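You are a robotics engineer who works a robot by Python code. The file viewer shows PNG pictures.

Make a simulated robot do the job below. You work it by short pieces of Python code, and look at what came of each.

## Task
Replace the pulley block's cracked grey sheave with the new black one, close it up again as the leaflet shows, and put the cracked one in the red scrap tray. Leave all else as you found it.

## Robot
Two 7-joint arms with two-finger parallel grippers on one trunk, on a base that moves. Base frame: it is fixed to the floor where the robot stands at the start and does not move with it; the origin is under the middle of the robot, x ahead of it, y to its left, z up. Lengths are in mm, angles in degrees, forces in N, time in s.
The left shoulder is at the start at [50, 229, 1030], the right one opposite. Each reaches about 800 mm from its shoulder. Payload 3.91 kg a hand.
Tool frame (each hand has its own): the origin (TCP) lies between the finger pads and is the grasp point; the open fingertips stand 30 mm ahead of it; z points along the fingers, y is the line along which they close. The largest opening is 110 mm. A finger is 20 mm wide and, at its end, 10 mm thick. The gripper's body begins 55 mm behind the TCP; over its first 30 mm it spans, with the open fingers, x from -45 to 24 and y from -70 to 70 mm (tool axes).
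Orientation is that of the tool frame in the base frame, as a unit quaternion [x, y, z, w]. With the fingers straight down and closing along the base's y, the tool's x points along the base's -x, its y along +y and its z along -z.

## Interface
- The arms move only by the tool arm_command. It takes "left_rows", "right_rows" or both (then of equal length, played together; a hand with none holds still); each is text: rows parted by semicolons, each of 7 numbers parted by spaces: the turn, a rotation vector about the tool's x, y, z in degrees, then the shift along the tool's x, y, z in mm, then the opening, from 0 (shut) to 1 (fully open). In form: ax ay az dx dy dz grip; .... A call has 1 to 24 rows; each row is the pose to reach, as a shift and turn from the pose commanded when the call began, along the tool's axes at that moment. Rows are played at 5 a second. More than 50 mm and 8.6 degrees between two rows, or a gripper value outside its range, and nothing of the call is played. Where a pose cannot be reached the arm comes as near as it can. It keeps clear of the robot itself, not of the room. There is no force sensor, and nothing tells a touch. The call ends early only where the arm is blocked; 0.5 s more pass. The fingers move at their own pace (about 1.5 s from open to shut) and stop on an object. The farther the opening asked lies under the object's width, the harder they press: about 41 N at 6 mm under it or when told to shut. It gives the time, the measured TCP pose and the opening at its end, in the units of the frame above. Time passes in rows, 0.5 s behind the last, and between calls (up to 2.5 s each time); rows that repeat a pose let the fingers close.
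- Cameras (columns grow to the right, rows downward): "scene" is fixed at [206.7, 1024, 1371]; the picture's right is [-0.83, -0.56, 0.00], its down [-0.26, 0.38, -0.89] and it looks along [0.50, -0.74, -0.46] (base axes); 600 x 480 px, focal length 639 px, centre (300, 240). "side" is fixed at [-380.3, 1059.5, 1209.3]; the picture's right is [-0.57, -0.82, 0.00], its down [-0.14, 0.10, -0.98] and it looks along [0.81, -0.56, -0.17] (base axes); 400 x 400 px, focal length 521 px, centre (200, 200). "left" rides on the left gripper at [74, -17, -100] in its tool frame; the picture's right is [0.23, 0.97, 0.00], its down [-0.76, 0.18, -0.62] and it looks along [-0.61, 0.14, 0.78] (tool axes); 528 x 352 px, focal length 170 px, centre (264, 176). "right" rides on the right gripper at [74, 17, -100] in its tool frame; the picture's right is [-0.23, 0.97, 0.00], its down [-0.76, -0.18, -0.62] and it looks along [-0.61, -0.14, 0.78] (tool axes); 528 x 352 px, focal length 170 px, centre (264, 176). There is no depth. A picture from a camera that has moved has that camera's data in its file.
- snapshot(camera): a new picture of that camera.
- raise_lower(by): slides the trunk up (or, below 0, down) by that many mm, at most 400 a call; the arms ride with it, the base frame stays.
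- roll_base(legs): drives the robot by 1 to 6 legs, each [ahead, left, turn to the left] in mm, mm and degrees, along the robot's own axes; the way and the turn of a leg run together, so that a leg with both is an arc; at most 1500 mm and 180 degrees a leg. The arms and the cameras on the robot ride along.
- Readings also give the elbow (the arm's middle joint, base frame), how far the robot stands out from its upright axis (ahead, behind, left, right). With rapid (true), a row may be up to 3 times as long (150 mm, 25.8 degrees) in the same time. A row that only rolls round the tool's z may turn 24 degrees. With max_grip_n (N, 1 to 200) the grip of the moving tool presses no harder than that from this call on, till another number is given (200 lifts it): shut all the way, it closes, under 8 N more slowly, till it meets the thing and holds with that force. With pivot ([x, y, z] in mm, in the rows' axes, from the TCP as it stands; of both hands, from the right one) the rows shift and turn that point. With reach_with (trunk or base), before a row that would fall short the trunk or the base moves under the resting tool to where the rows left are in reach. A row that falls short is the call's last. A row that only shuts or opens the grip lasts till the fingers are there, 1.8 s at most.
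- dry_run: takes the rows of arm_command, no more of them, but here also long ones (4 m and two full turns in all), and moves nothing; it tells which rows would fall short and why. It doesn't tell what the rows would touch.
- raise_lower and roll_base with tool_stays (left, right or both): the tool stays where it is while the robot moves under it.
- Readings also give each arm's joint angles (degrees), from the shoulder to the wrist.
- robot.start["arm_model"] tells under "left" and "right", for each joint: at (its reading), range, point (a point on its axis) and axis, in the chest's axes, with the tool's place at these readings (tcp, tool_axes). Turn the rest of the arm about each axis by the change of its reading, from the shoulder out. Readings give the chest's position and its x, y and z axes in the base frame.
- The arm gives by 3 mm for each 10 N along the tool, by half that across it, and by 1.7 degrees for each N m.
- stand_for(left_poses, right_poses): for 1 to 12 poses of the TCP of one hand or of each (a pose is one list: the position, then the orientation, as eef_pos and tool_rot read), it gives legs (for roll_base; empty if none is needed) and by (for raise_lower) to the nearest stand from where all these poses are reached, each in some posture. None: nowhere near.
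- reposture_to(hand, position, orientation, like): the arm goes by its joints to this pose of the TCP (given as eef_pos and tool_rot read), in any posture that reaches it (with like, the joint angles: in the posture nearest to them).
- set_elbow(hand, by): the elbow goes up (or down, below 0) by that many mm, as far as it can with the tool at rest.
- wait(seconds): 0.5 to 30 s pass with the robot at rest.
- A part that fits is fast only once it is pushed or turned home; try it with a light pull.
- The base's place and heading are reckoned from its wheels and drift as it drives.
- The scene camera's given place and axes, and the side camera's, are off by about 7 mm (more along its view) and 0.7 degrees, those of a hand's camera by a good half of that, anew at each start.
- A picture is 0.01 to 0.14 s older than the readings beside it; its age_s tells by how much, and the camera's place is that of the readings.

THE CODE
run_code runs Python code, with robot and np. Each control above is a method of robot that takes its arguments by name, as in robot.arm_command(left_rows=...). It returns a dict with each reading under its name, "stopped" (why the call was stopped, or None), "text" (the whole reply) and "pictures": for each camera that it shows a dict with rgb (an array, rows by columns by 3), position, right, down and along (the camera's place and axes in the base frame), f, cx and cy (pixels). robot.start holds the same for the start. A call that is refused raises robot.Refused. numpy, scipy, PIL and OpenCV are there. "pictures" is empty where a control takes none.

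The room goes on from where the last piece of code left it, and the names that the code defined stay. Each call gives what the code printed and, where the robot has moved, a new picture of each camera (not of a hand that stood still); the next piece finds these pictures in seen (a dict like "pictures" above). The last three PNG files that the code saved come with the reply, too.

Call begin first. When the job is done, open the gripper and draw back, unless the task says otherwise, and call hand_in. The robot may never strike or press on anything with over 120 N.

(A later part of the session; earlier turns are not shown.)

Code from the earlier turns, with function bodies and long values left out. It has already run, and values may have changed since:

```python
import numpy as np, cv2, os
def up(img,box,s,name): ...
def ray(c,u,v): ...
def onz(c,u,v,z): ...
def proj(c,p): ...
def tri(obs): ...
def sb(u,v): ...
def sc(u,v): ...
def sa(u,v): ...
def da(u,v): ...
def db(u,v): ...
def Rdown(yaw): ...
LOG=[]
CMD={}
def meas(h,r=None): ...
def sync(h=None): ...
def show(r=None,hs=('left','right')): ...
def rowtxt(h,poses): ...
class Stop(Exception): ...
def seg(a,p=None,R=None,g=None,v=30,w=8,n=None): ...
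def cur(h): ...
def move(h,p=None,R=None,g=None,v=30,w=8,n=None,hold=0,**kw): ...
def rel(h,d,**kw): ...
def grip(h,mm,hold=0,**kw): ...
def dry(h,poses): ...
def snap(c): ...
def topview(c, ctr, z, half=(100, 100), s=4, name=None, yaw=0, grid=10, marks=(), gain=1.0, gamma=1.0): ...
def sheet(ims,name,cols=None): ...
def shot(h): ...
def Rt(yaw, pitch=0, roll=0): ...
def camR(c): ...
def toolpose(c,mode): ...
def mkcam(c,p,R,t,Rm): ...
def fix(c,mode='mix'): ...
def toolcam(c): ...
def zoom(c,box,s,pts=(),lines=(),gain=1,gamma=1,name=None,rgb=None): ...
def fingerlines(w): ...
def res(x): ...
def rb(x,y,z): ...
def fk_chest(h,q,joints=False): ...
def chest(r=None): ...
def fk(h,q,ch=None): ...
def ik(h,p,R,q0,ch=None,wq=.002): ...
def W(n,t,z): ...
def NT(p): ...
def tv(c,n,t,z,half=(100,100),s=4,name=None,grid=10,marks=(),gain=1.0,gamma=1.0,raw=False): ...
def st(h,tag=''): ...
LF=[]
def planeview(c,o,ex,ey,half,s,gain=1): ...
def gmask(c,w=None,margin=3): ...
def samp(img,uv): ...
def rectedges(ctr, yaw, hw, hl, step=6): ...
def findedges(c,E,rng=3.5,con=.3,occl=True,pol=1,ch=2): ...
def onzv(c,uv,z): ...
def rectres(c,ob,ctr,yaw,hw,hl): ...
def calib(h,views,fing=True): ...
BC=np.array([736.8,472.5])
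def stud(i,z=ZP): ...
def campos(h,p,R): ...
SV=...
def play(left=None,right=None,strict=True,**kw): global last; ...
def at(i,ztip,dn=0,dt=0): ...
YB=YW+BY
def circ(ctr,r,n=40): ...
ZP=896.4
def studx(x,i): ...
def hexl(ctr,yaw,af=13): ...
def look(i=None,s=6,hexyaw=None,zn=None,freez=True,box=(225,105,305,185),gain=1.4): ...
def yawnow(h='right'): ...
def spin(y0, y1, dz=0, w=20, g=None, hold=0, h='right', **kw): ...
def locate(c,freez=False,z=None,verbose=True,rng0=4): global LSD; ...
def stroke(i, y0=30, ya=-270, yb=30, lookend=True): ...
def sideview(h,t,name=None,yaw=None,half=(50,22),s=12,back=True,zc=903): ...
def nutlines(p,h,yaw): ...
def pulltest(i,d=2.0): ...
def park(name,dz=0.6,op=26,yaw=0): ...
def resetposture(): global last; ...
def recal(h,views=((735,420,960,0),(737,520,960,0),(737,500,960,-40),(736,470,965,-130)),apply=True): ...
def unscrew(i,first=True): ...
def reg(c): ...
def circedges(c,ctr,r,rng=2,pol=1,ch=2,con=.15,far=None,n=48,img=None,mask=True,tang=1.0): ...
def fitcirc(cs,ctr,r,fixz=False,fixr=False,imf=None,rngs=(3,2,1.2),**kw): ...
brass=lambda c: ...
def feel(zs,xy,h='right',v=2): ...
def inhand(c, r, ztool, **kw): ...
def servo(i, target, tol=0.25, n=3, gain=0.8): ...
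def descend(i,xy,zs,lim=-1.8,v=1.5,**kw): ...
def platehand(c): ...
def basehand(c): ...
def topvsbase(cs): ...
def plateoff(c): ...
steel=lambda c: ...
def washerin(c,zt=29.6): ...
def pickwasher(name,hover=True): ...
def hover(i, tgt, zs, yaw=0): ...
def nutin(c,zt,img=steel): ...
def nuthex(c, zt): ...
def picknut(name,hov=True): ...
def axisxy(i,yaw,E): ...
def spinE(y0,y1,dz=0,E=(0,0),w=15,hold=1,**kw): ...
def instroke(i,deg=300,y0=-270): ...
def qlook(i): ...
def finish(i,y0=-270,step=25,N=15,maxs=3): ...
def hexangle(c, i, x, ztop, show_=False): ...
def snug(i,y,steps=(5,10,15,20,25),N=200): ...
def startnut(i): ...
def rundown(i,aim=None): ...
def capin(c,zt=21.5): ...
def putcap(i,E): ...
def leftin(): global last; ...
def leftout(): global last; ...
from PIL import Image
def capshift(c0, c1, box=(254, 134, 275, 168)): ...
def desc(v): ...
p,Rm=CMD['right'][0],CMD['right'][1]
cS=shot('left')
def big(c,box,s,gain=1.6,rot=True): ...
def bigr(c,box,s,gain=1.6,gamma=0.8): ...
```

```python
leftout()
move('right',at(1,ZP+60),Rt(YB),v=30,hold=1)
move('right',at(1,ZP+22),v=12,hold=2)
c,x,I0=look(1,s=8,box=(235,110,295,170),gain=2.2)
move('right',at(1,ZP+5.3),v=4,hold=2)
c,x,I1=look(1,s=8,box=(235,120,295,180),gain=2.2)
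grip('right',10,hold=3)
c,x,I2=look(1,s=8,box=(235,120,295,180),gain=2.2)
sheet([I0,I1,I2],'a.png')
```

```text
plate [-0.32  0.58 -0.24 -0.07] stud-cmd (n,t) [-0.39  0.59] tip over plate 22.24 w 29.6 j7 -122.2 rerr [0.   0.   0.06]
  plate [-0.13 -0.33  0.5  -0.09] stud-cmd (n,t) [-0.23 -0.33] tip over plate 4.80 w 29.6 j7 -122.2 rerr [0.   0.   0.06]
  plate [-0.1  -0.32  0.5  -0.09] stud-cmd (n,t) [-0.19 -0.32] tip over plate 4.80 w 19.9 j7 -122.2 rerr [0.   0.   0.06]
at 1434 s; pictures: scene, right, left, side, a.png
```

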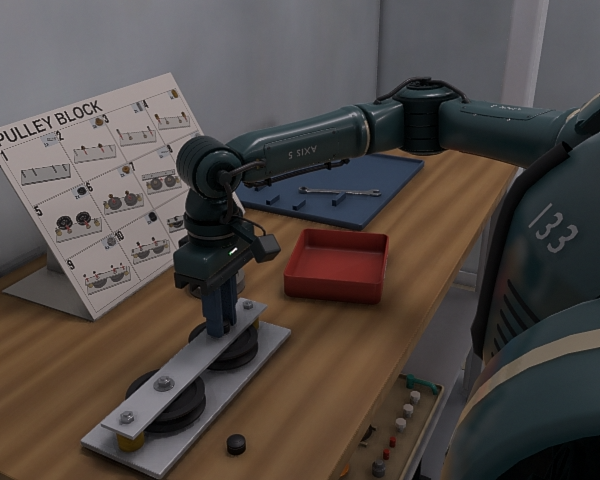

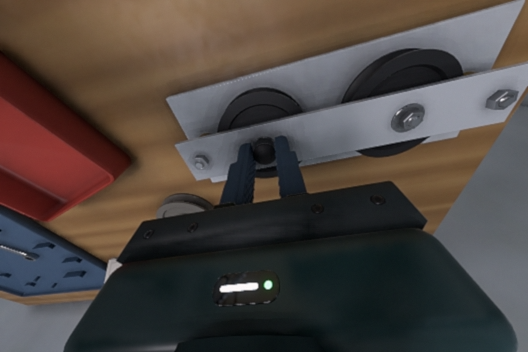

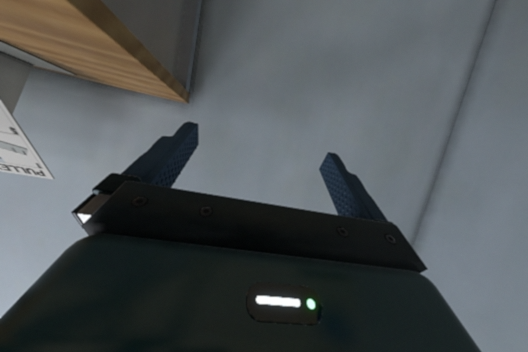

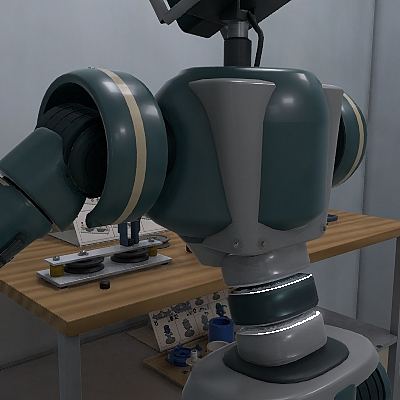

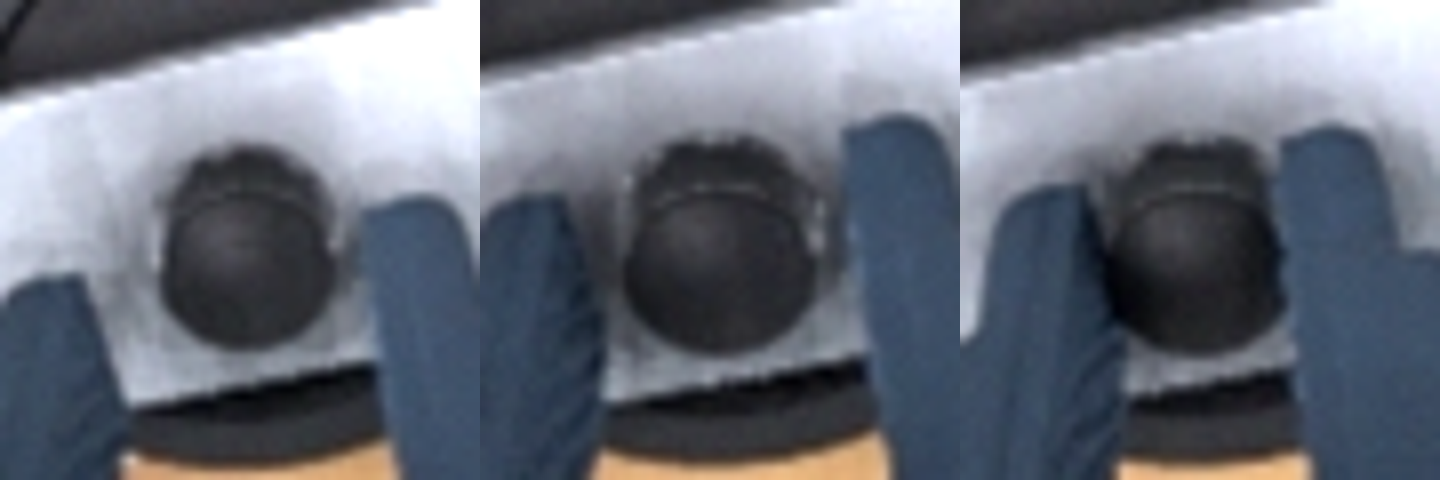

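```python
move('right',at(1,ZP+26),v=5,hold=2)
c,x,I0=look(1,s=8,box=(235,110,295,170),gain=2.2)
for z in [14,12,10,8.5,7.6,7.0]:
    move('right',at(1,ZP+z),v=1.5,hold=2)
    print(z,end=' ')
    cA,x,I1=look(1,s=8,box=(235,120,295,180),gain=2.2)
grip('right',26,hold=4)
cB,x,I2=look(1,s=8,box=(235,120,295,180),gain=2.2)
sheet([I0,I1,I2],'a.png')
```

```text
plate [-0.37 -0.16 -0.28 -0.05] stud-cmd (n,t) [-0.42 -0.16] tip over plate 26.28 w 19.9 j7 -122.2 rerr [0.   0.   0.06]
14   plate [-0.24 -0.38  0.27 -0.14] stud-cmd (n,t) [-0.4  -0.38] tip over plate 13.73 w 19.9 j7 -122.2 rerr [0.   0.   0.06]
12   plate [-0.33 -0.23 -0.61 -0.11] stud-cmd (n,t) [-0.44 -0.23] tip over plate 12.61 w 19.9 j7 -122.2 rerr [0.   0.   0.06]
10   plate [-0.3  -0.09 -0.22 -0.17] stud-cmd (n,t) [-0.47 -0.09] tip over plate 10.22 w 19.9 j7 -122.3 rerr [0.   0.   0.06]
8.5   plate [0.08 0.16 0.15 0.03] stud-cmd (n,t) [0.11 0.16] tip over plate 8.35 w 19.9 j7 -122.2 rerr [0.   0.   0.06]
7.6   plate [-0.01 -0.07 -0.43  0.02] stud-cmd (n,t) [ 0.01 -0.07] tip over plate 8.03 w 19.9 j7 -122.2 rerr [0.   0.   0.06]
7.0   plate [ 0.02 -0.29 -0.11 -0.06] stud-cmd (n,t) [-0.05 -0.29] tip over plate 7.11 w 19.9 j7 -122.2 rerr [0.   0.   0.06]
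  plate [ 0.02 -0.3  -0.08 -0.07] stud-cmd (n,t) [-0.06 -0.3 ] tip over plate 7.08 w 25.9 j7 -122.2 rerr [0.   0.   0.06]
at 1443 s; pictures: scene, right, side, a.png
```

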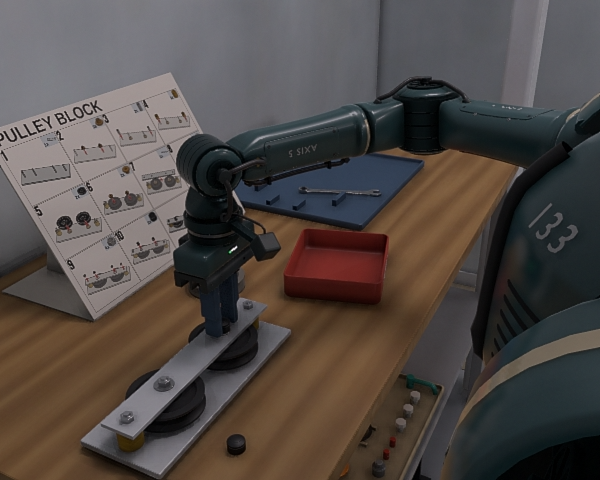

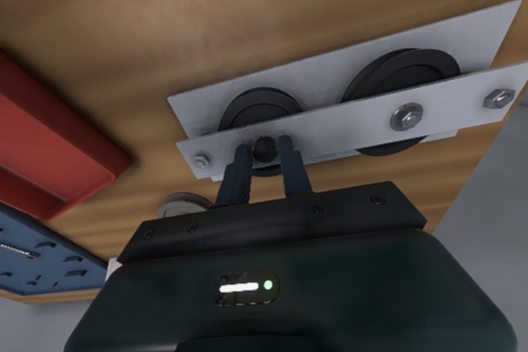

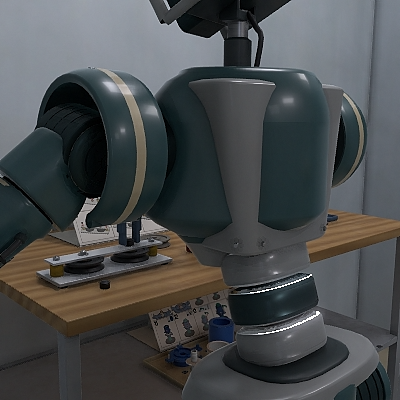

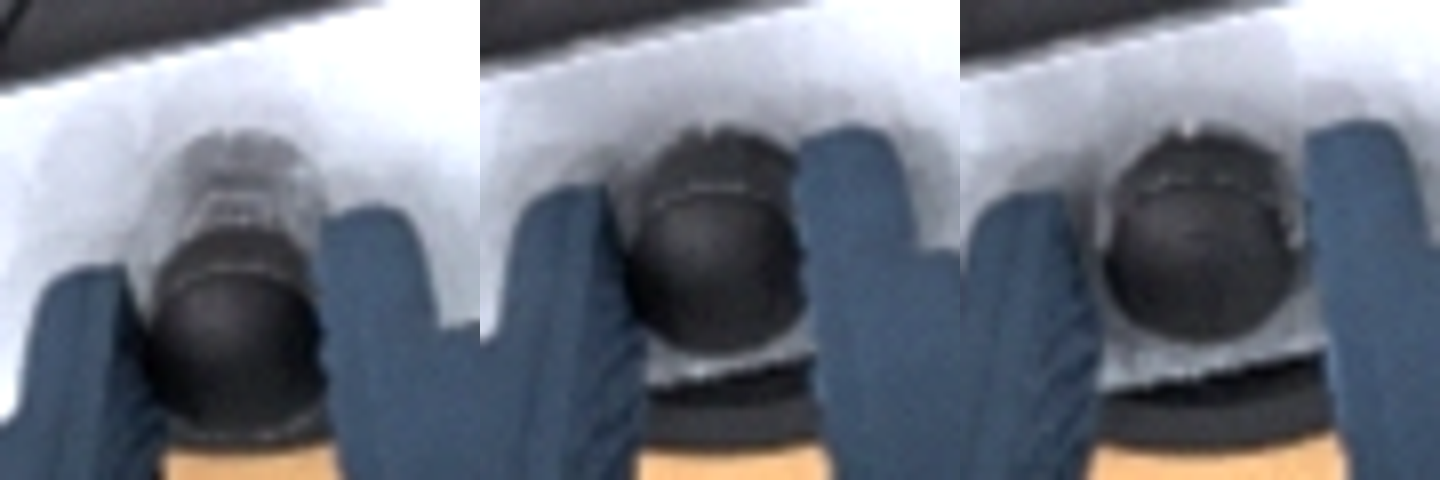

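```python
move('right',at(1,ZP+28),v=5,hold=1)
grip('right',0,hold=3)
ims=[]
for z in [20,18,15,12,9,7]:
    move('right',at(1,ZP+z),v=1.5,hold=2)
    print(z,end=' ')
    c,x,I=look(1,s=4,box=(235,115,295,175),gain=2.2); ims.append(I)
    if abs(x[0]-BC[0])>50 and False: break
for z in [12,17,19,21,28]:
    move('right',at(1,ZP+z),v=2.5,hold=2)
    print(z,end=' ')
    c,x,I=look(1,s=4,box=(235,115,295,175),gain=2.2); ims.append(I)
sheet(ims,'a.png',cols=6)
```

```text
20   plate [-0.11 -0.08  0.23 -0.05] stud-cmd (n,t) [-0.16 -0.08] tip over plate 19.77 w 0.0 j7 -122.2 rerr [0.   0.   0.06]
18   plate [-0.37  0.14 -0.35 -0.04] stud-cmd (n,t) [-0.42  0.14] tip over plate 18.35 w 0.0 j7 -122.2 rerr [0.   0.   0.06]
15   plate [-0.36  0.05 -3.09 -0.04] stud-cmd (n,t) [-0.41  0.05] tip over plate 18.09 w 0.0 j7 -122.2 rerr [ 0.12 -0.11  0.06]
12   plate [-0.03  0.02 -6.08 -0.08] stud-cmd (n,t) [-0.11  0.02] tip over plate 18.08 w 0.0 j7 -122.2 rerr [ 0.13 -0.22  0.06]
9   plate [-1.84 -7.37  5.97 -0.04] stud-cmd (n,t) [-1.88 -7.37] tip over plate 3.03 w 0.0 j7 -122.3 rerr [ 0.14 -0.34  0.06]
7   plate [-1.99 -7.72  3.82 -0.06] stud-cmd (n,t) [-2.05 -7.72] tip over plate 3.18 w 0.0 j7 -122.3 rerr [ 0.26 -0.44  0.06]
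12   plate [-0.4  -0.45 -6.22  0.02] stud-cmd (n,t) [-0.38 -0.45] tip over plate 18.22 w 0.0 j7 -122.2 rerr [ 0.14 -0.34  0.17]
17   plate [-0.6  -0.63 -2.2  -0.02] stud-cmd (n,t) [-0.63 -0.63] tip over plate 19.20 w 0.0 j7 -122.2 rerr [ 0.13 -0.22  0.06]
19   plate [-0.47 -0.67 -0.96 -0.08] stud-cmd (n,t) [-0.56 -0.67] tip over plate 19.96 w 0.0 j7 -122.2 rerr [ 0.13 -0.22  0.06]
21   plate [-0.38 -0.49  0.04 -0.04] stud-cmd (n,t) [-0.41 -0.49] tip over plate 20.96 w 0.0 j7 -122.2 rerr [-0.01  0.11  0.06]
28   plate [-0.37 -0.51  0.12 -0.04] stud-cmd (n,t) [-0.4  -0.51] tip over plate 27.88 w 0.0 j7 -122.1 rerr [0.   0.   0.06]
at 1456 s; pictures: scene, right, side, a.png
```

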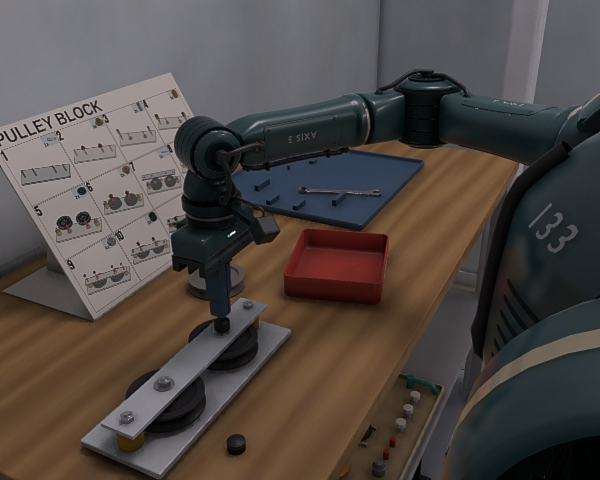

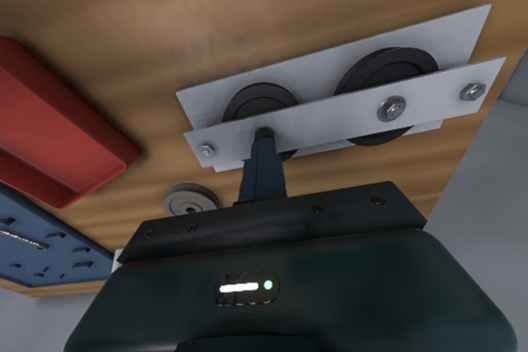

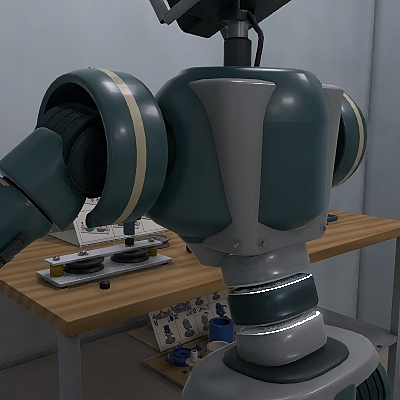

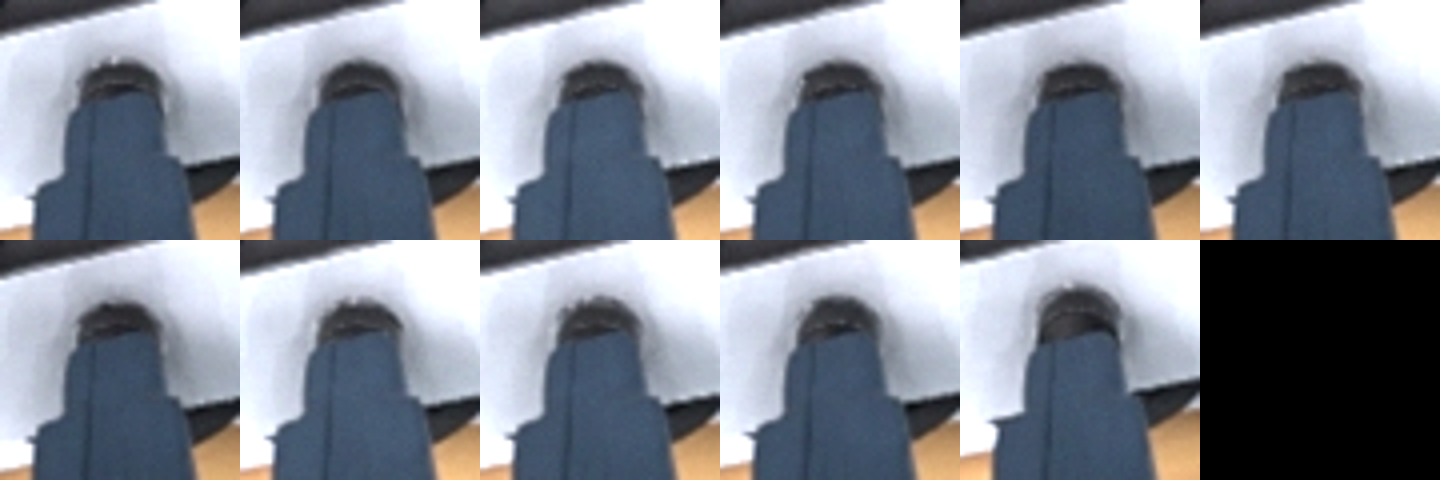

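```python
grip('right',30,hold=3)
move('right',at(1,ZP+7),v=4,hold=2)
c,x,I0=look(1,s=8,box=(235,120,295,180),gain=2.2)
grip('right',10,hold=3)
c,x,I1=look(1,s=8,box=(235,120,295,180),gain=2.2)
z0=7-(x[2]-ZP)
for dz in [0.6,1.2]:
    move('right',at(1,ZP+z0+dz),v=1,hold=2)
    print(dz,end=' ')
    c,x,I2=look(1,s=8,box=(235,120,295,180),gain=2.2)
move('right',at(1,ZP+z0),v=1,hold=2)
grip('right',30,hold=3)
c,x,I3=look(1,s=8,box=(235,120,295,180),gain=2.2)
sheet([I0,I1,I2,I3],'a.png',cols=2)
```

```text
plate [-0.31 -0.4   0.14 -0.02] stud-cmd (n,t) [-0.33 -0.4 ] tip over plate 6.86 w 29.8 j7 -122.3 rerr [-0.01  0.11  0.06]
  plate [-0.28 -0.16  0.07 -0.02] stud-cmd (n,t) [-0.3  -0.16] tip over plate 6.93 w 20.0 j7 -122.3 rerr [-0.01  0.11  0.06]
0.6   plate [-0.29 -0.18  0.61 -0.02] stud-cmd (n,t) [-0.31 -0.18] tip over plate 6.93 w 20.0 j7 -122.3 rerr [-0.01  0.11  0.06]
1.2   plate [-0.29 -0.16  1.18 -0.02] stud-cmd (n,t) [-0.31 -0.16] tip over plate 6.95 w 20.0 j7 -122.3 rerr [-0.01  0.11  0.06]
  plate [-0.31 -0.15  0.01 -0.02] stud-cmd (n,t) [-0.33 -0.15] tip over plate 6.93 w 30.0 j7 -122.3 rerr [0.11 0.12 0.06]
at 1464 s; pictures: scene, right, side, a.png
```

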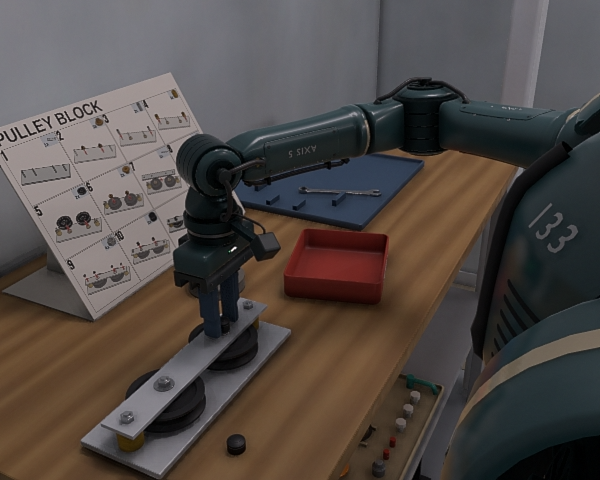

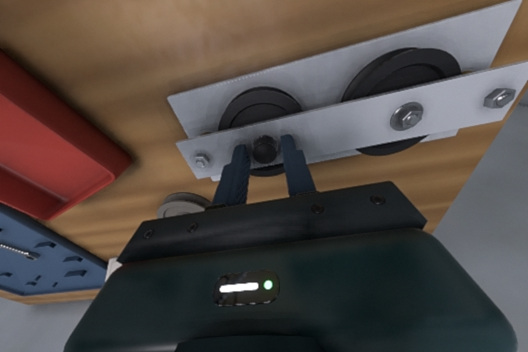

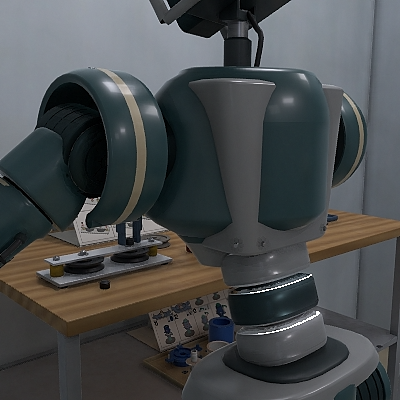

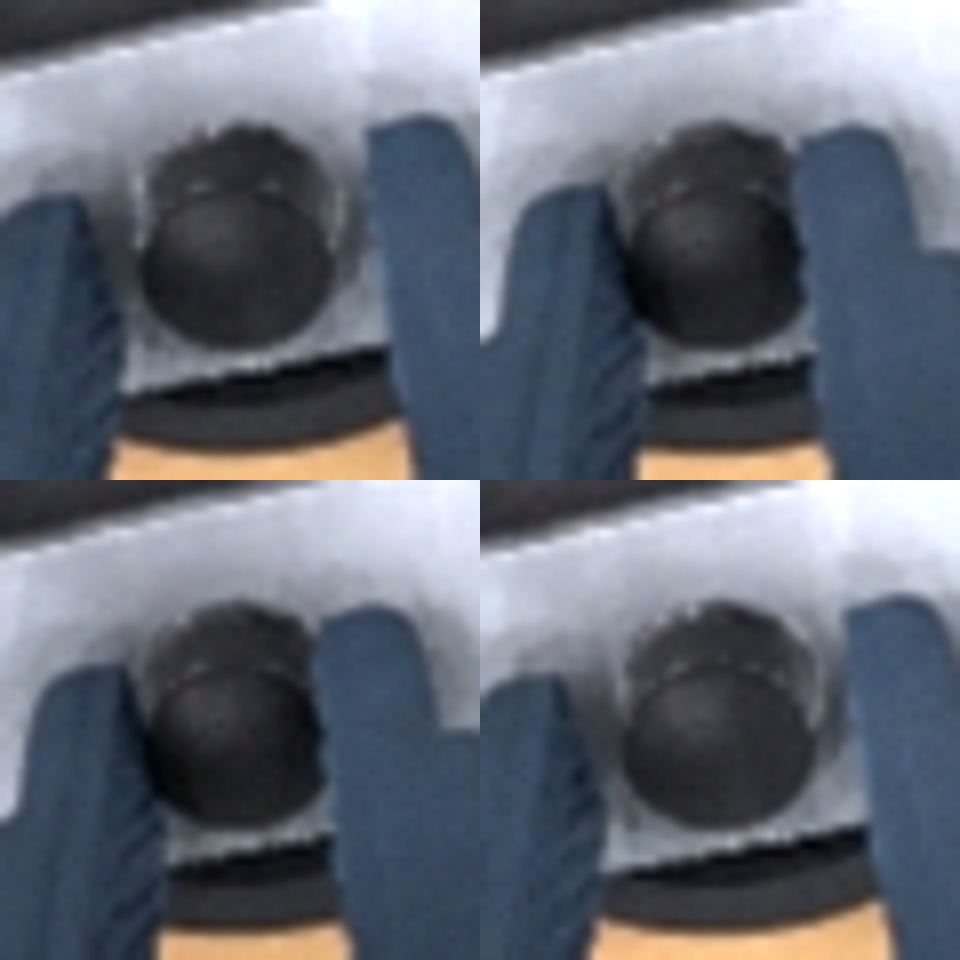

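```python
move('right',at(1,ZP+45),v=8,hold=1)
print(len(LOG), type(LOG[0]) if LOG else None)
e=LOG[-1]
print(repr(e)[:1500])
```

```text
1020 <class 'tuple'>
('right', (array([671.23, 510.9 , 971.4 ]), Rotation.from_matrix(array([[-0.99, -0.12,  0.  ],
                            [-0.12,  0.99,  0.  ],
                            [-0.  ,  0.  , -1.  ]]))), (array([671.5, 511.3, 970.8]), Rotation.from_matrix(array([[-0.99, -0.12, -0.  ],
                            [-0.12,  0.99,  0.  ],
                            [ 0.  ,  0.  , -1.  ]]))), [87.5, 34.1, -86.8, 90.8, -92.0, 91.7, -122.1], [155.0, 583.6, 1162.6], 1465.7)
at 1466 s; pictures: scene, right, side
```

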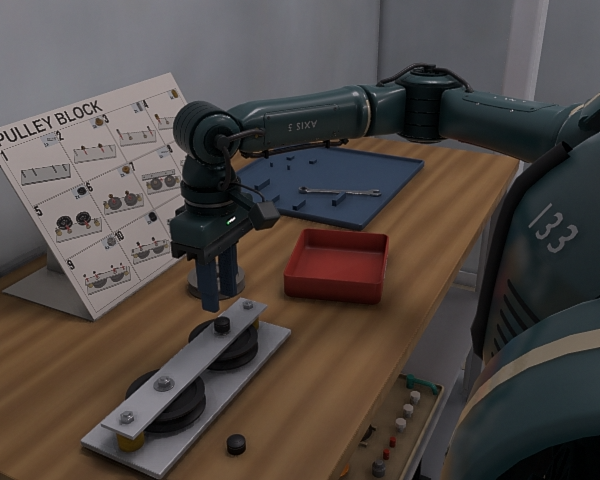

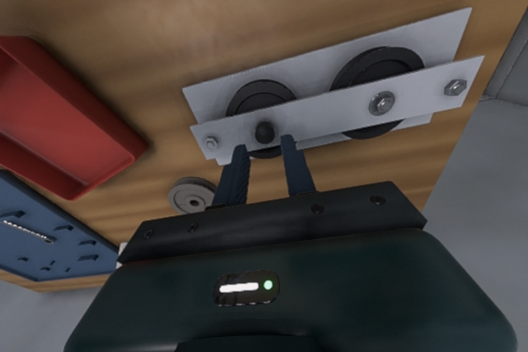

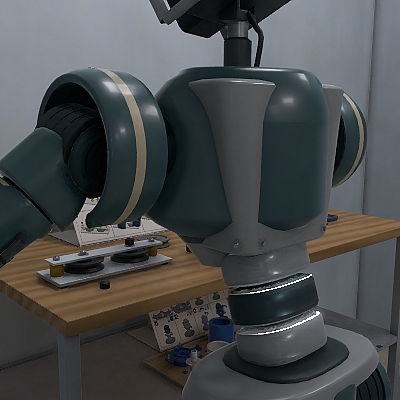

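```python
def yawof(R):
    y=R.as_matrix()[:,1]; return (np.degrees(np.arctan2(y[1],y[0]))-90-YB+180)%360-180
prev=None
out=[]
for k,e in enumerate(LOG):
    if e[0]!='right': continue
    pc=NT(e[1][0]); pm=NT(e[2][0])
    if abs(pc[0]-736)<25 and 330<pc[1]<620 and pc[2]<945:
        out.append((k,e[5],pc[0],pc[1],pc[2],pm[2]-pc[2],yawof(e[1][1])))
out=np.array(out)
print(len(out))
# print only entries not part of nut spinning (yaw near 0 or -90, successive yaw constant)
last_y=None
for r in out:
    if r[1]<1385 and (r[4]<928 or abs(r[3]-472)<30):
        print('%4d t%6.1f n%6.1f t%6.1f z%6.1f dz%5.1f yaw%5.0f'%tuple(r))
```

```text
605
 109 t 182.2 n 734.9 t 349.0 z 927.8 dz -0.4 yaw    0
 110 t 183.6 n 734.9 t 349.0 z 927.8 dz  0.0 yaw    0
 111 t 185.1 n 734.9 t 349.0 z 927.8 dz  0.0 yaw    8
 112 t 186.1 n 734.9 t 349.0 z 927.9 dz -0.1 yaw   30
 113 t 186.8 n 734.9 t 349.0 z 927.9 dz  0.1 yaw   30
 114 t 190.1 n 734.9 t 349.0 z 927.9 dz -0.3 yaw   90
 115 t 191.3 n 734.9 t 349.0 z 927.9 dz -0.3 yaw   90
 251 t 435.7 n 738.8 t 595.5 z 927.9 dz  0.0 yaw    0
 252 t 437.4 n 738.8 t 595.5 z 927.9 dz  0.0 yaw -120
 253 t 437.9 n 738.3 t 595.8 z 927.4 dz  0.4 yaw -120
 254 t 439.1 n 738.3 t 595.8 z 927.4 dz  0.4 yaw -120
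 255 t 440.4 n 738.3 t 595.8 z 927.4 dz  0.4 yaw -110
 256 t 442.5 n 738.3 t 595.8 z 927.9 dz  1.1 yaw   30
 257 t 443.2 n 738.3 t 595.8 z 927.9 dz  0.8 yaw   30
 258 t 446.2 n 738.3 t 595.8 z 927.9 dz -0.8 yaw   90
 259 t 447.2 n 738.3 t 595.8 z 927.9 dz -0.7 yaw   90
 294 t 510.1 n 736.6 t 411.8 z 925.8 dz  2.5 yaw    0
 295 t 511.5 n 736.6 t 411.8 z 925.8 dz  2.5 yaw    0
 310 t 529.0 n 737.8 t 532.4 z 926.7 dz  1.0 yaw    0
 311 t 530.4 n 737.8 t 532.4 z 926.7 dz  1.0 yaw    0
 327 t 553.4 n 736.8 t 472.5 z 932.4 dz  0.5 yaw  -90
 328 t 554.5 n 736.8 t 472.5 z 924.4 dz  0.0 yaw  -90
 329 t 556.1 n 736.8 t 472.5 z 924.4 dz  0.0 yaw  -90
 330 t 557.2 n 736.8 t 472.5 z 927.4 dz -1.9 yaw  -90
 331 t 558.3 n 736.8 t 472.5 z 930.4 dz -2.2 yaw  -90
 332 t 559.4 n 736.8 t 472.5 z 933.4 dz  0.6 yaw  -90
 333 t 560.5 n 736.8 t 472.5 z 936.4 dz  0.2 yaw  -90
 334 t 561.8 n 736.8 t 472.5 z 940.4 dz -0.5 yaw  -90
 351 t 584.9 n 735.8 t 412.5 z 922.0 dz -0.9 yaw    0
 352 t 586.0 n 735.6 t 412.7 z 917.9 dz  0.3 yaw    0
 353 t 587.2 n 735.6 t 412.7 z 917.9 dz  0.2 yaw    0
 354 t 588.3 n 735.6 t 412.7 z 921.9 dz -0.1 yaw    0
 369 t 609.4 n 735.8 t 412.5 z 922.0 dz -0.9 yaw  -90
 370 t 610.9 n 735.8 t 412.5 z 898.6 dz -0.3 yaw  -90
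 371 t 612.3 n 735.8 t 412.5 z 898.6 dz -0.5 yaw  -90
 372 t 613.2 n 735.8 t 412.5 z 902.6 dz -1.3 yaw  -90
 373 t 614.5 n 735.8 t 412.5 z 910.6 dz  0.1 yaw  -90
 374 t 616.2 n 735.8 t 412.5 z 922.6 dz -0.7 yaw  -90
 396 t 646.8 n 735.8 t 411.5 z 920.6 dz -1.1 yaw  -90
 397 t 648.7 n 735.9 t 411.9 z 911.6 dz -0.2 yaw  -90
 398 t 650.0 n 735.9 t 411.9 z 906.6 dz -0.4 yaw  -90
 399 t 650.9 n 735.9 t 411.9 z 903.6 dz -0.3 yaw  -90
 400 t 651.8 n 735.9 t 411.9 z 901.1 dz  0.1 yaw  -90
 401 t 652.6 n 735.9 t 411.9 z 899.6 dz -0.1 yaw  -90
 402 t 653.3 n 735.9 t 411.9 z 898.1 dz  1.3 yaw  -90
 403 t 654.0 n 735.9 t 411.9 z 899.2 dz  0.3 yaw  -90
 404 t 654.7 n 735.9 t 411.9 z 899.2 dz -0.5 yaw  -90
 405 t 656.0 n 735.9 t 411.9 z 924.2 dz  1.7 yaw  -90
 427 t 683.9 n 735.1 t 412.2 z 925.9 dz  0.6 yaw    0
 428 t 685.0 n 735.1 t 412.2 z 921.9 dz  0.5 yaw    0
 429 t 685.9 n 735.1 t 412.2 z 918.9 dz -0.5 yaw    0
 430 t 686.6 n 735.1 t 412.2 z 917.4 dz  0.9 yaw    0
 431 t 687.3 n 735.1 t 412.2 z 916.4 dz  1.9 yaw    0
 432 t 687.8 n 735.1 t 412.2 z 917.7 dz  0.6 yaw    0
 433 t 688.6 n 735.1 t 412.2 z 917.7 dz  0.6 yaw    0
 434 t 689.5 n 735.1 t 412.2 z 927.7 dz -0.9 yaw    0
 435 t 690.5 n 735.1 t 412.2 z 927.7 dz -0.8 yaw    0
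 436 t 691.6 n 735.5 t 412.3 z 924.0 dz  0.4 yaw    0
 437 t 692.5 n 735.5 t 412.3 z 922.0 dz -0.1 yaw    0
 438 t 693.2 n 735.5 t 412.3 z 920.5 dz  1.2 yaw    0
 439 t 693.9 n 735.5 t 412.3 z 919.5 dz  2.2 yaw    0
 454 t 716.3 n 736.5 t 472.5 z 940.4 dz -1.2 yaw  -90
 455 t 717.4 n 736.5 t 472.5 z 937.9 dz  0.1 yaw  -90
 456 t 718.5 n 736.5 t 472.5 z 935.4 dz  0.2 yaw  -90
 457 t 719.6 n 736.5 t 472.5 z 932.4 dz -0.9 yaw  -90
 458 t 720.9 n 736.5 t 472.5 z 928.4 dz -0.7 yaw  -90
 459 t 722.0 n 736.5 t 472.5 z 925.4 dz -1.0 yaw  -90
 460 t 722.9 n 736.5 t 472.5 z 923.9 dz  0.4 yaw  -90
 461 t 723.8 n 736.5 t 472.5 z 922.6 dz  1.7 yaw  -90
 462 t 724.5 n 736.3 t 472.2 z 924.1 dz  0.3 yaw  -90
 463 t 725.3 n 736.3 t 472.2 z 924.1 dz  0.5 yaw  -90
 464 t 726.2 n 736.3 t 472.2 z 939.1 dz  0.4 yaw  -90
 472 t 741.9 n 735.9 t 472.5 z 924.4 dz  1.2 yaw  -90
 473 t 743.5 n 735.9 t 472.5 z 924.4 dz  1.3 yaw  -90
 474 t 744.5 n 735.9 t 472.5 z 924.4 dz -0.4 yaw  -90
 475 t 745.4 n 735.9 t 472.5 z 939.4 dz -0.6 yaw  -90
 501 t 781.8 n 735.6 t 412.5 z 927.6 dz  0.9 yaw    0
 502 t 782.6 n 735.6 t 412.5 z 927.6 dz  0.9 yaw    0
 523 t 805.4 n 738.2 t 532.7 z 927.6 dz  0.3 yaw    0
 524 t 806.2 n 738.2 t 532.7 z 927.6 dz  0.3 yaw    0
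 915 t1336.5 n 735.9 t 412.4 z 927.8 dz  2.2 yaw   15
at 1466 s; pictures: none, as the robot has not moved
```

```python
for r in out:
    if r[1]<182 or 500<r[1]<535 or 724<r[1]<810 or 1320<r[1]<1386:
        print('%4d t%6.1f n%6.1f t%6.1f z%6.1f dz%5.1f yaw%5.0f'%tuple(r))
```

```text
77 t 147.1 n 735.8 t 412.5 z 932.5 dz  1.1 yaw    0
  78 t 148.5 n 735.8 t 412.5 z 932.5 dz  1.0 yaw    0
  79 t 149.8 n 735.8 t 412.5 z 936.5 dz  0.2 yaw    0
  92 t 162.4 n 737.8 t 532.5 z 932.5 dz -0.7 yaw    0
  93 t 163.8 n 737.8 t 532.5 z 932.5 dz -0.7 yaw    0
  94 t 165.1 n 737.8 t 532.5 z 936.5 dz  0.7 yaw    0
 108 t 181.5 n 734.8 t 349.5 z 929.0 dz  0.0 yaw    0
 293 t 508.8 n 735.8 t 412.5 z 930.4 dz  0.7 yaw    0
 294 t 510.1 n 736.6 t 411.8 z 925.8 dz  2.5 yaw    0
 295 t 511.5 n 736.6 t 411.8 z 925.8 dz  2.5 yaw    0
 296 t 512.8 n 736.6 t 411.8 z 929.8 dz -1.0 yaw    0
 297 t 514.1 n 736.6 t 411.8 z 933.8 dz  0.5 yaw    0
 298 t 515.8 n 736.6 t 411.8 z 941.8 dz -1.1 yaw    0
 309 t 527.9 n 737.8 t 532.5 z 930.4 dz  0.1 yaw    0
 310 t 529.0 n 737.8 t 532.4 z 926.7 dz  1.0 yaw    0
 311 t 530.4 n 737.8 t 532.4 z 926.7 dz  1.0 yaw    0
 312 t 532.1 n 737.8 t 532.4 z 932.7 dz  0.5 yaw    0
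 313 t 533.8 n 737.8 t 532.4 z 940.7 dz -1.6 yaw    0
 462 t 724.5 n 736.3 t 472.2 z 924.1 dz  0.3 yaw  -90
 463 t 725.3 n 736.3 t 472.2 z 924.1 dz  0.5 yaw  -90
 464 t 726.2 n 736.3 t 472.2 z 939.1 dz  0.4 yaw  -90
 472 t 741.9 n 735.9 t 472.5 z 924.4 dz  1.2 yaw  -90
 473 t 743.5 n 735.9 t 472.5 z 924.4 dz  1.3 yaw  -90
 474 t 744.5 n 735.9 t 472.5 z 924.4 dz -0.4 yaw  -90
 475 t 745.4 n 735.9 t 472.5 z 939.4 dz -0.6 yaw  -90
 493 t 774.2 n 735.6 t 412.7 z 943.0 dz  0.6 yaw    0
 494 t 774.9 n 735.6 t 412.7 z 941.0 dz -0.5 yaw    0
 495 t 776.0 n 735.6 t 412.5 z 939.3 dz  0.4 yaw    0
 496 t 776.9 n 735.6 t 412.5 z 938.0 dz -1.5 yaw    0
 497 t 777.8 n 735.6 t 412.5 z 936.8 dz  0.5 yaw    0
 498 t 778.9 n 735.6 t 412.5 z 934.0 dz -1.1 yaw    0
 499 t 780.0 n 735.6 t 412.5 z 931.0 dz  0.4 yaw    0
 500 t 781.1 n 735.6 t 412.5 z 928.5 dz  0.5 yaw    0
 501 t 781.8 n 735.6 t 412.5 z 927.6 dz  0.9 yaw    0
 502 t 782.6 n 735.6 t 412.5 z 927.6 dz  0.9 yaw    0
 503 t 783.7 n 735.6 t 412.5 z 942.6 dz  0.4 yaw    0
 515 t 797.8 n 738.3 t 532.6 z 943.0 dz -0.2 yaw    0
 516 t 798.5 n 738.3 t 532.6 z 941.0 dz -0.4 yaw    0
 517 t 799.6 n 738.2 t 532.7 z 939.3 dz  0.5 yaw    0
 518 t 800.5 n 738.2 t 532.7 z 938.0 dz -0.3 yaw    0
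 519 t 801.4 n 738.2 t 532.7 z 936.8 dz  0.1 yaw    0
 520 t 802.5 n 738.2 t 532.7 z 934.0 dz  1.2 yaw    0
 521 t 803.6 n 738.2 t 532.7 z 931.0 dz -0.2 yaw    0
 522 t 804.7 n 738.2 t 532.7 z 928.5 dz -0.4 yaw    0
 523 t 805.4 n 738.2 t 532.7 z 927.6 dz  0.3 yaw    0
 524 t 806.2 n 738.2 t 532.7 z 927.6 dz  0.3 yaw    0
 525 t 807.2 n 738.2 t 532.7 z 942.6 dz  0.2 yaw    0
 904 t1327.6 n 735.9 t 412.4 z 941.4 dz  0.3 yaw   15
 905 t1328.5 n 735.9 t 412.4 z 939.4 dz  0.7 yaw   15
 906 t1329.4 n 735.9 t 412.4 z 937.9 dz -0.2 yaw   15
 907 t1330.3 n 735.9 t 412.4 z 936.4 dz -0.2 yaw   15
 908 t1331.2 n 735.9 t 412.4 z 934.9 dz -0.4 yaw   15
 909 t1332.1 n 735.9 t 412.4 z 933.4 dz -0.3 yaw   15
 910 t1332.8 n 735.9 t 412.4 z 932.4 dz -0.6 yaw   15
 911 t1333.5 n 735.9 t 412.4 z 931.4 dz -0.3 yaw   15
 912 t1334.2 n 735.9 t 412.4 z 930.4 dz -0.4 yaw   15
 913 t1334.9 n 735.9 t 412.4 z 929.6 dz  0.4 yaw   15
 914 t1335.6 n 735.9 t 412.4 z 928.8 dz  1.2 yaw   15
 915 t1336.5 n 735.9 t 412.4 z 927.8 dz  2.2 yaw   15
 916 t1337.4 n 735.9 t 412.4 z 929.4 dz  0.6 yaw   15
 917 t1338.3 n 735.9 t 412.4 z 930.4 dz -0.4 yaw   15
 918 t1339.0 n 735.9 t 412.4 z 931.2 dz -1.7 yaw   15
 919 t1339.7 n 735.9 t 412.4 z 932.0 dz -2.4 yaw   15
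 920 t1340.4 n 735.9 t 412.4 z 932.8 dz  0.0 yaw   15
 921 t1341.1 n 735.9 t 412.4 z 933.6 dz -0.2 yaw   15
 922 t1341.8 n 735.9 t 412.4 z 934.4 dz -0.2 yaw   15
 923 t1342.7 n 735.9 t 412.4 z 935.4 dz  1.0 yaw   15
 924 t1344.4 n 735.9 t 412.4 z 930.1 dz -0.5 yaw   15
 925 t1345.4 n 735.9 t 412.4 z 930.1 dz  0.0 yaw   15
 939 t1372.5 n 735.8 t 412.5 z 944.4 dz -0.4 yaw    0
 940 t1373.4 n 735.8 t 412.5 z 942.9 dz  1.0 yaw    0
 941 t1374.3 n 735.8 t 412.5 z 941.4 dz  2.5 yaw    0
 942 t1375.2 n 735.8 t 412.5 z 939.9 dz  4.0 yaw    0
 945 t1379.5 n 735.8 t 412.5 z 931.4 dz  0.7 yaw    0
 946 t1380.9 n 735.8 t 412.5 z 931.4 dz  0.8 yaw    0
 947 t1382.2 n 735.8 t 412.5 z 932.2 dz  0.1 yaw    0
 948 t1383.8 n 735.8 t 412.5 z 933.0 dz -0.7 yaw    0
 949 t1384.5 n 735.8 t 412.5 z 933.8 dz -0.5 yaw    0
 950 t1385.4 n 735.8 t 412.5 z 934.8 dz  0.0 yaw    0
at 1466 s; pictures: none, as the robot has not moved
```

```python
def sheavetest(i):
    s=stud(i)
    move('right',at(i,ZP+45),Rt(YB-90),g=106,v=20,hold=2)
    look(i)
    move('right',W(s[0],s[1],935),v=10,hold=1)
    c,x,I=look(i)
    move('right',W(s[0],s[1],899),v=6,hold=2)
    c,x,I=look(i)
    return c
print(stud(1))
move('right',at(1,ZP+45),Rt(YB-90),v=20,hold=1)
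grip('right',106,hold=2)
c,x,I=look(1)
Image.fromarray(c['rgb']).resize((1056,704),Image.LANCZOS).save('r.png')
```

```text
[735.81 412.51 897.1 ]
  plate [-0.07  0.07 -0.86 -0.06] stud-cmd (n,t) [-0.14  0.07] tip over plate 45.86 w 106.2 j7 -31.9 rerr [ 0.07  0.25 -0.4 ]
at 1470 s; pictures: scene, right, side, r.png
```

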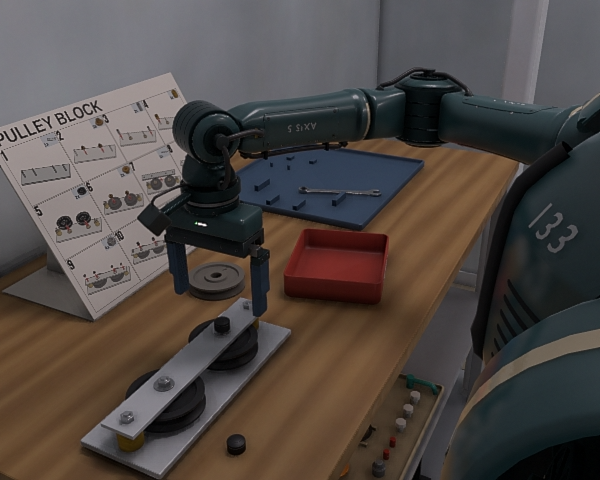

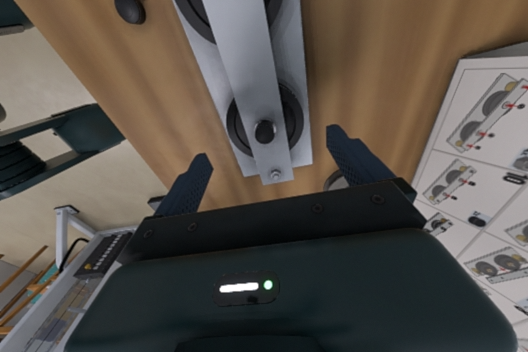

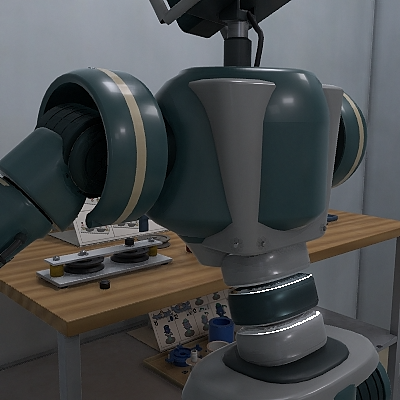

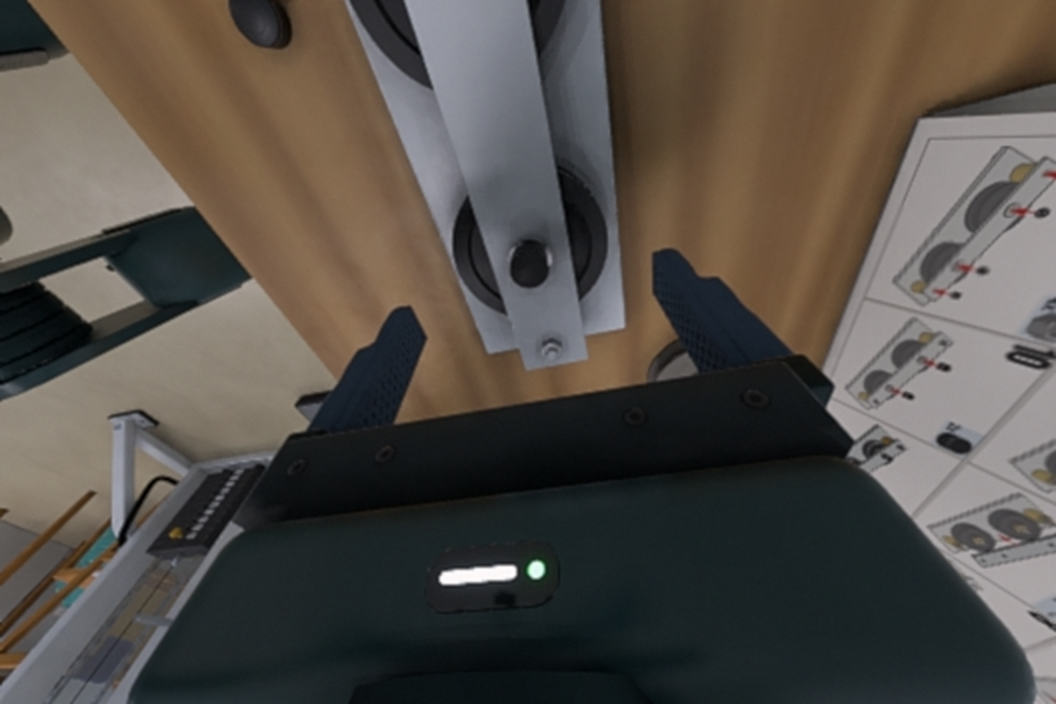

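```python
def sheavetest(i,angs=(1.5,3,6,0)):
    s=stud(i)
    move('right',W(s[0],s[1],930),v=10,hold=1)
    c,x,I=look(i)
    move('right',W(s[0],s[1],900),v=6,hold=2)
    c,x,I=look(i)
    grip('right',80,hold=3)
    c,x,I=look(i)
    y0=x[3]
    for a in angs:
        move('right',None,Rt(YB-90+a),hold=3)
        print(a,end=' ')
        c,x,I=look(i)
        if abs(x[3]-y0)>0.6:
            move('right',None,Rt(YB-90),hold=3); look(i); break
    return c
c=sheavetest(1)
Image.fromarray(c['rgb']).resize((1056,704),Image.LANCZOS).save('r.png')
```

```text
plate [ 0.12 -0.   -0.1  -0.13] stud-cmd (n,t) [-0.02  0.  ] tip over plate 3.70 w 106.2 j7 -32.2 rerr [ 0.07  0.25 -0.4 ]
  plate [ 0.27 -0.    0.16  0.17] stud-cmd (n,t) [ 0.45 -0.01] tip over plate -26.56 w 106.2 j7 -32.2 rerr [ 0.07  0.25 -0.4 ]
  plate [ 0.36 -0.    0.04  0.19] stud-cmd (n,t) [ 0.56 -0.01] tip over plate -26.44 w 89.1 j7 -32.2 rerr [ 0.07  0.25 -0.4 ]
1.5   plate [ 0.44 -0.01 -0.03  0.15] stud-cmd (n,t) [ 0.59 -0.01] tip over plate -26.37 w 89.1 j7 -33.7 rerr [ 0.06  0.25 -0.36]
3   plate [ 0.38 -0.   -0.09  0.25] stud-cmd (n,t) [ 0.64 -0.01] tip over plate -26.31 w 89.1 j7 -35.3 rerr [ 0.06  0.25 -0.23]
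6   plate [ 0.37 -0.   -0.03  0.23] stud-cmd (n,t) [ 0.6  -0.01] tip over plate -26.37 w 89.1 j7 -38.3 rerr [ 0.07  0.09 -0.23]
0   plate [ 0.49 -0.01  0.04  0.13] stud-cmd (n,t) [ 0.63 -0.01] tip over plate -26.44 w 89.1 j7 -32.4 rerr [ 0.08  0.09 -0.08]
at 1478 s; pictures: scene, right, side, r.png
```

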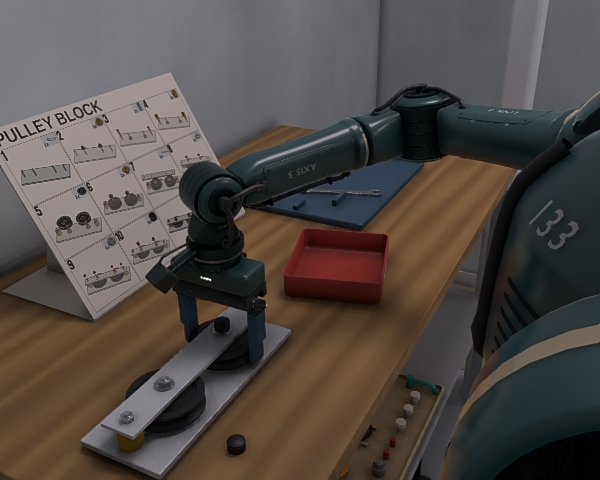

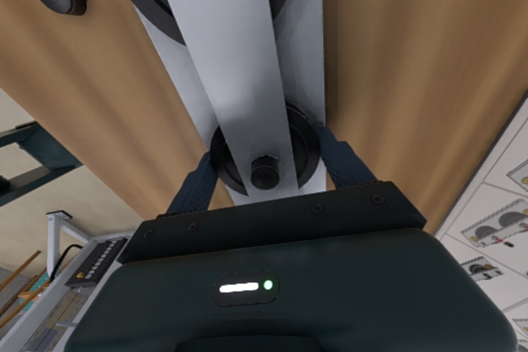

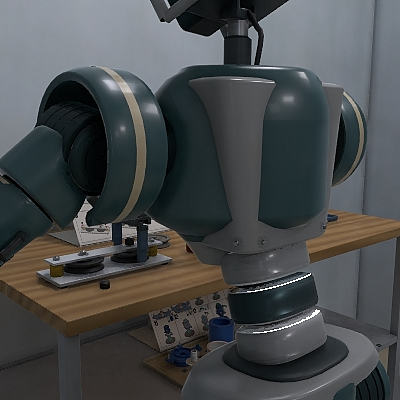

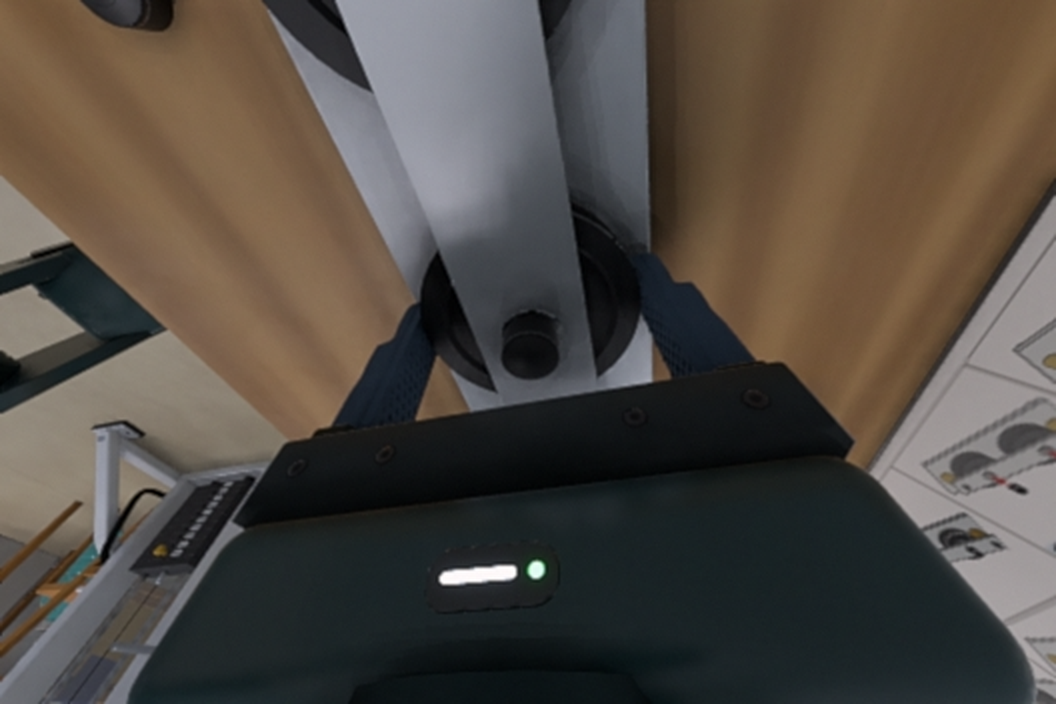

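```python
grip('right',106,hold=3)
move('right',at(1,ZP+40),v=15,hold=1)
move('right',at(2,ZP+40),v=20,hold=2)
look(2)
c=sheavetest(2)
grip('right',106,hold=3)
move('right',at(2,ZP+45),v=15,hold=1)
Image.fromarray(c['rgb']).resize((1056,704),Image.LANCZOS).save('r.png')
```

```text
plate [ 0.27  0.73 -0.04 -0.03] stud-cmd (n,t) [0.3  0.73] tip over plate 40.04 w 106.1 j7 -24.2 rerr [ 0.08  0.09 -0.08]
  plate [ 0.18  0.97 -0.42 -0.01] stud-cmd (n,t) [0.18 0.97] tip over plate 4.02 w 106.1 j7 -24.5 rerr [-0.01  0.16 -0.08]
  plate [1.05 0.02 0.   0.23] stud-cmd (n,t) [0.81 0.03] tip over plate -26.40 w 106.1 j7 -24.9 rerr [ 0.08  0.09 -0.08]
  plate [1.01 0.22 0.03 0.26] stud-cmd (n,t) [0.73 0.22] tip over plate -26.43 w 89.1 j7 -24.9 rerr [ 0.08  0.09 -0.08]
1.5   plate [ 0.3  -0.28 -0.01  0.37] stud-cmd (n,t) [-0.09 -0.27] tip over plate -26.39 w 89.1 j7 -26.6 rerr [ 0.06  0.25 -0.11]
3   plate [ 0.24 -0.31  0.07  0.4 ] stud-cmd (n,t) [-0.18 -0.3 ] tip over plate -26.47 w 89.1 j7 -28.1 rerr [ 0.06  0.25 -0.07]
6   plate [ 0.18 -0.33 -0.01  0.28] stud-cmd (n,t) [-0.12 -0.32] tip over plate -26.39 w 89.1 j7 -31.0 rerr [-0.02  0.16 -0.14]
0   plate [ 0.33 -0.44 -0.04  0.39] stud-cmd (n,t) [-0.08 -0.44] tip over plate -26.36 w 89.1 j7 -25.1 rerr [0.15 0.17 0.08]
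at 1494 s; pictures: scene, right, side, r.png
```

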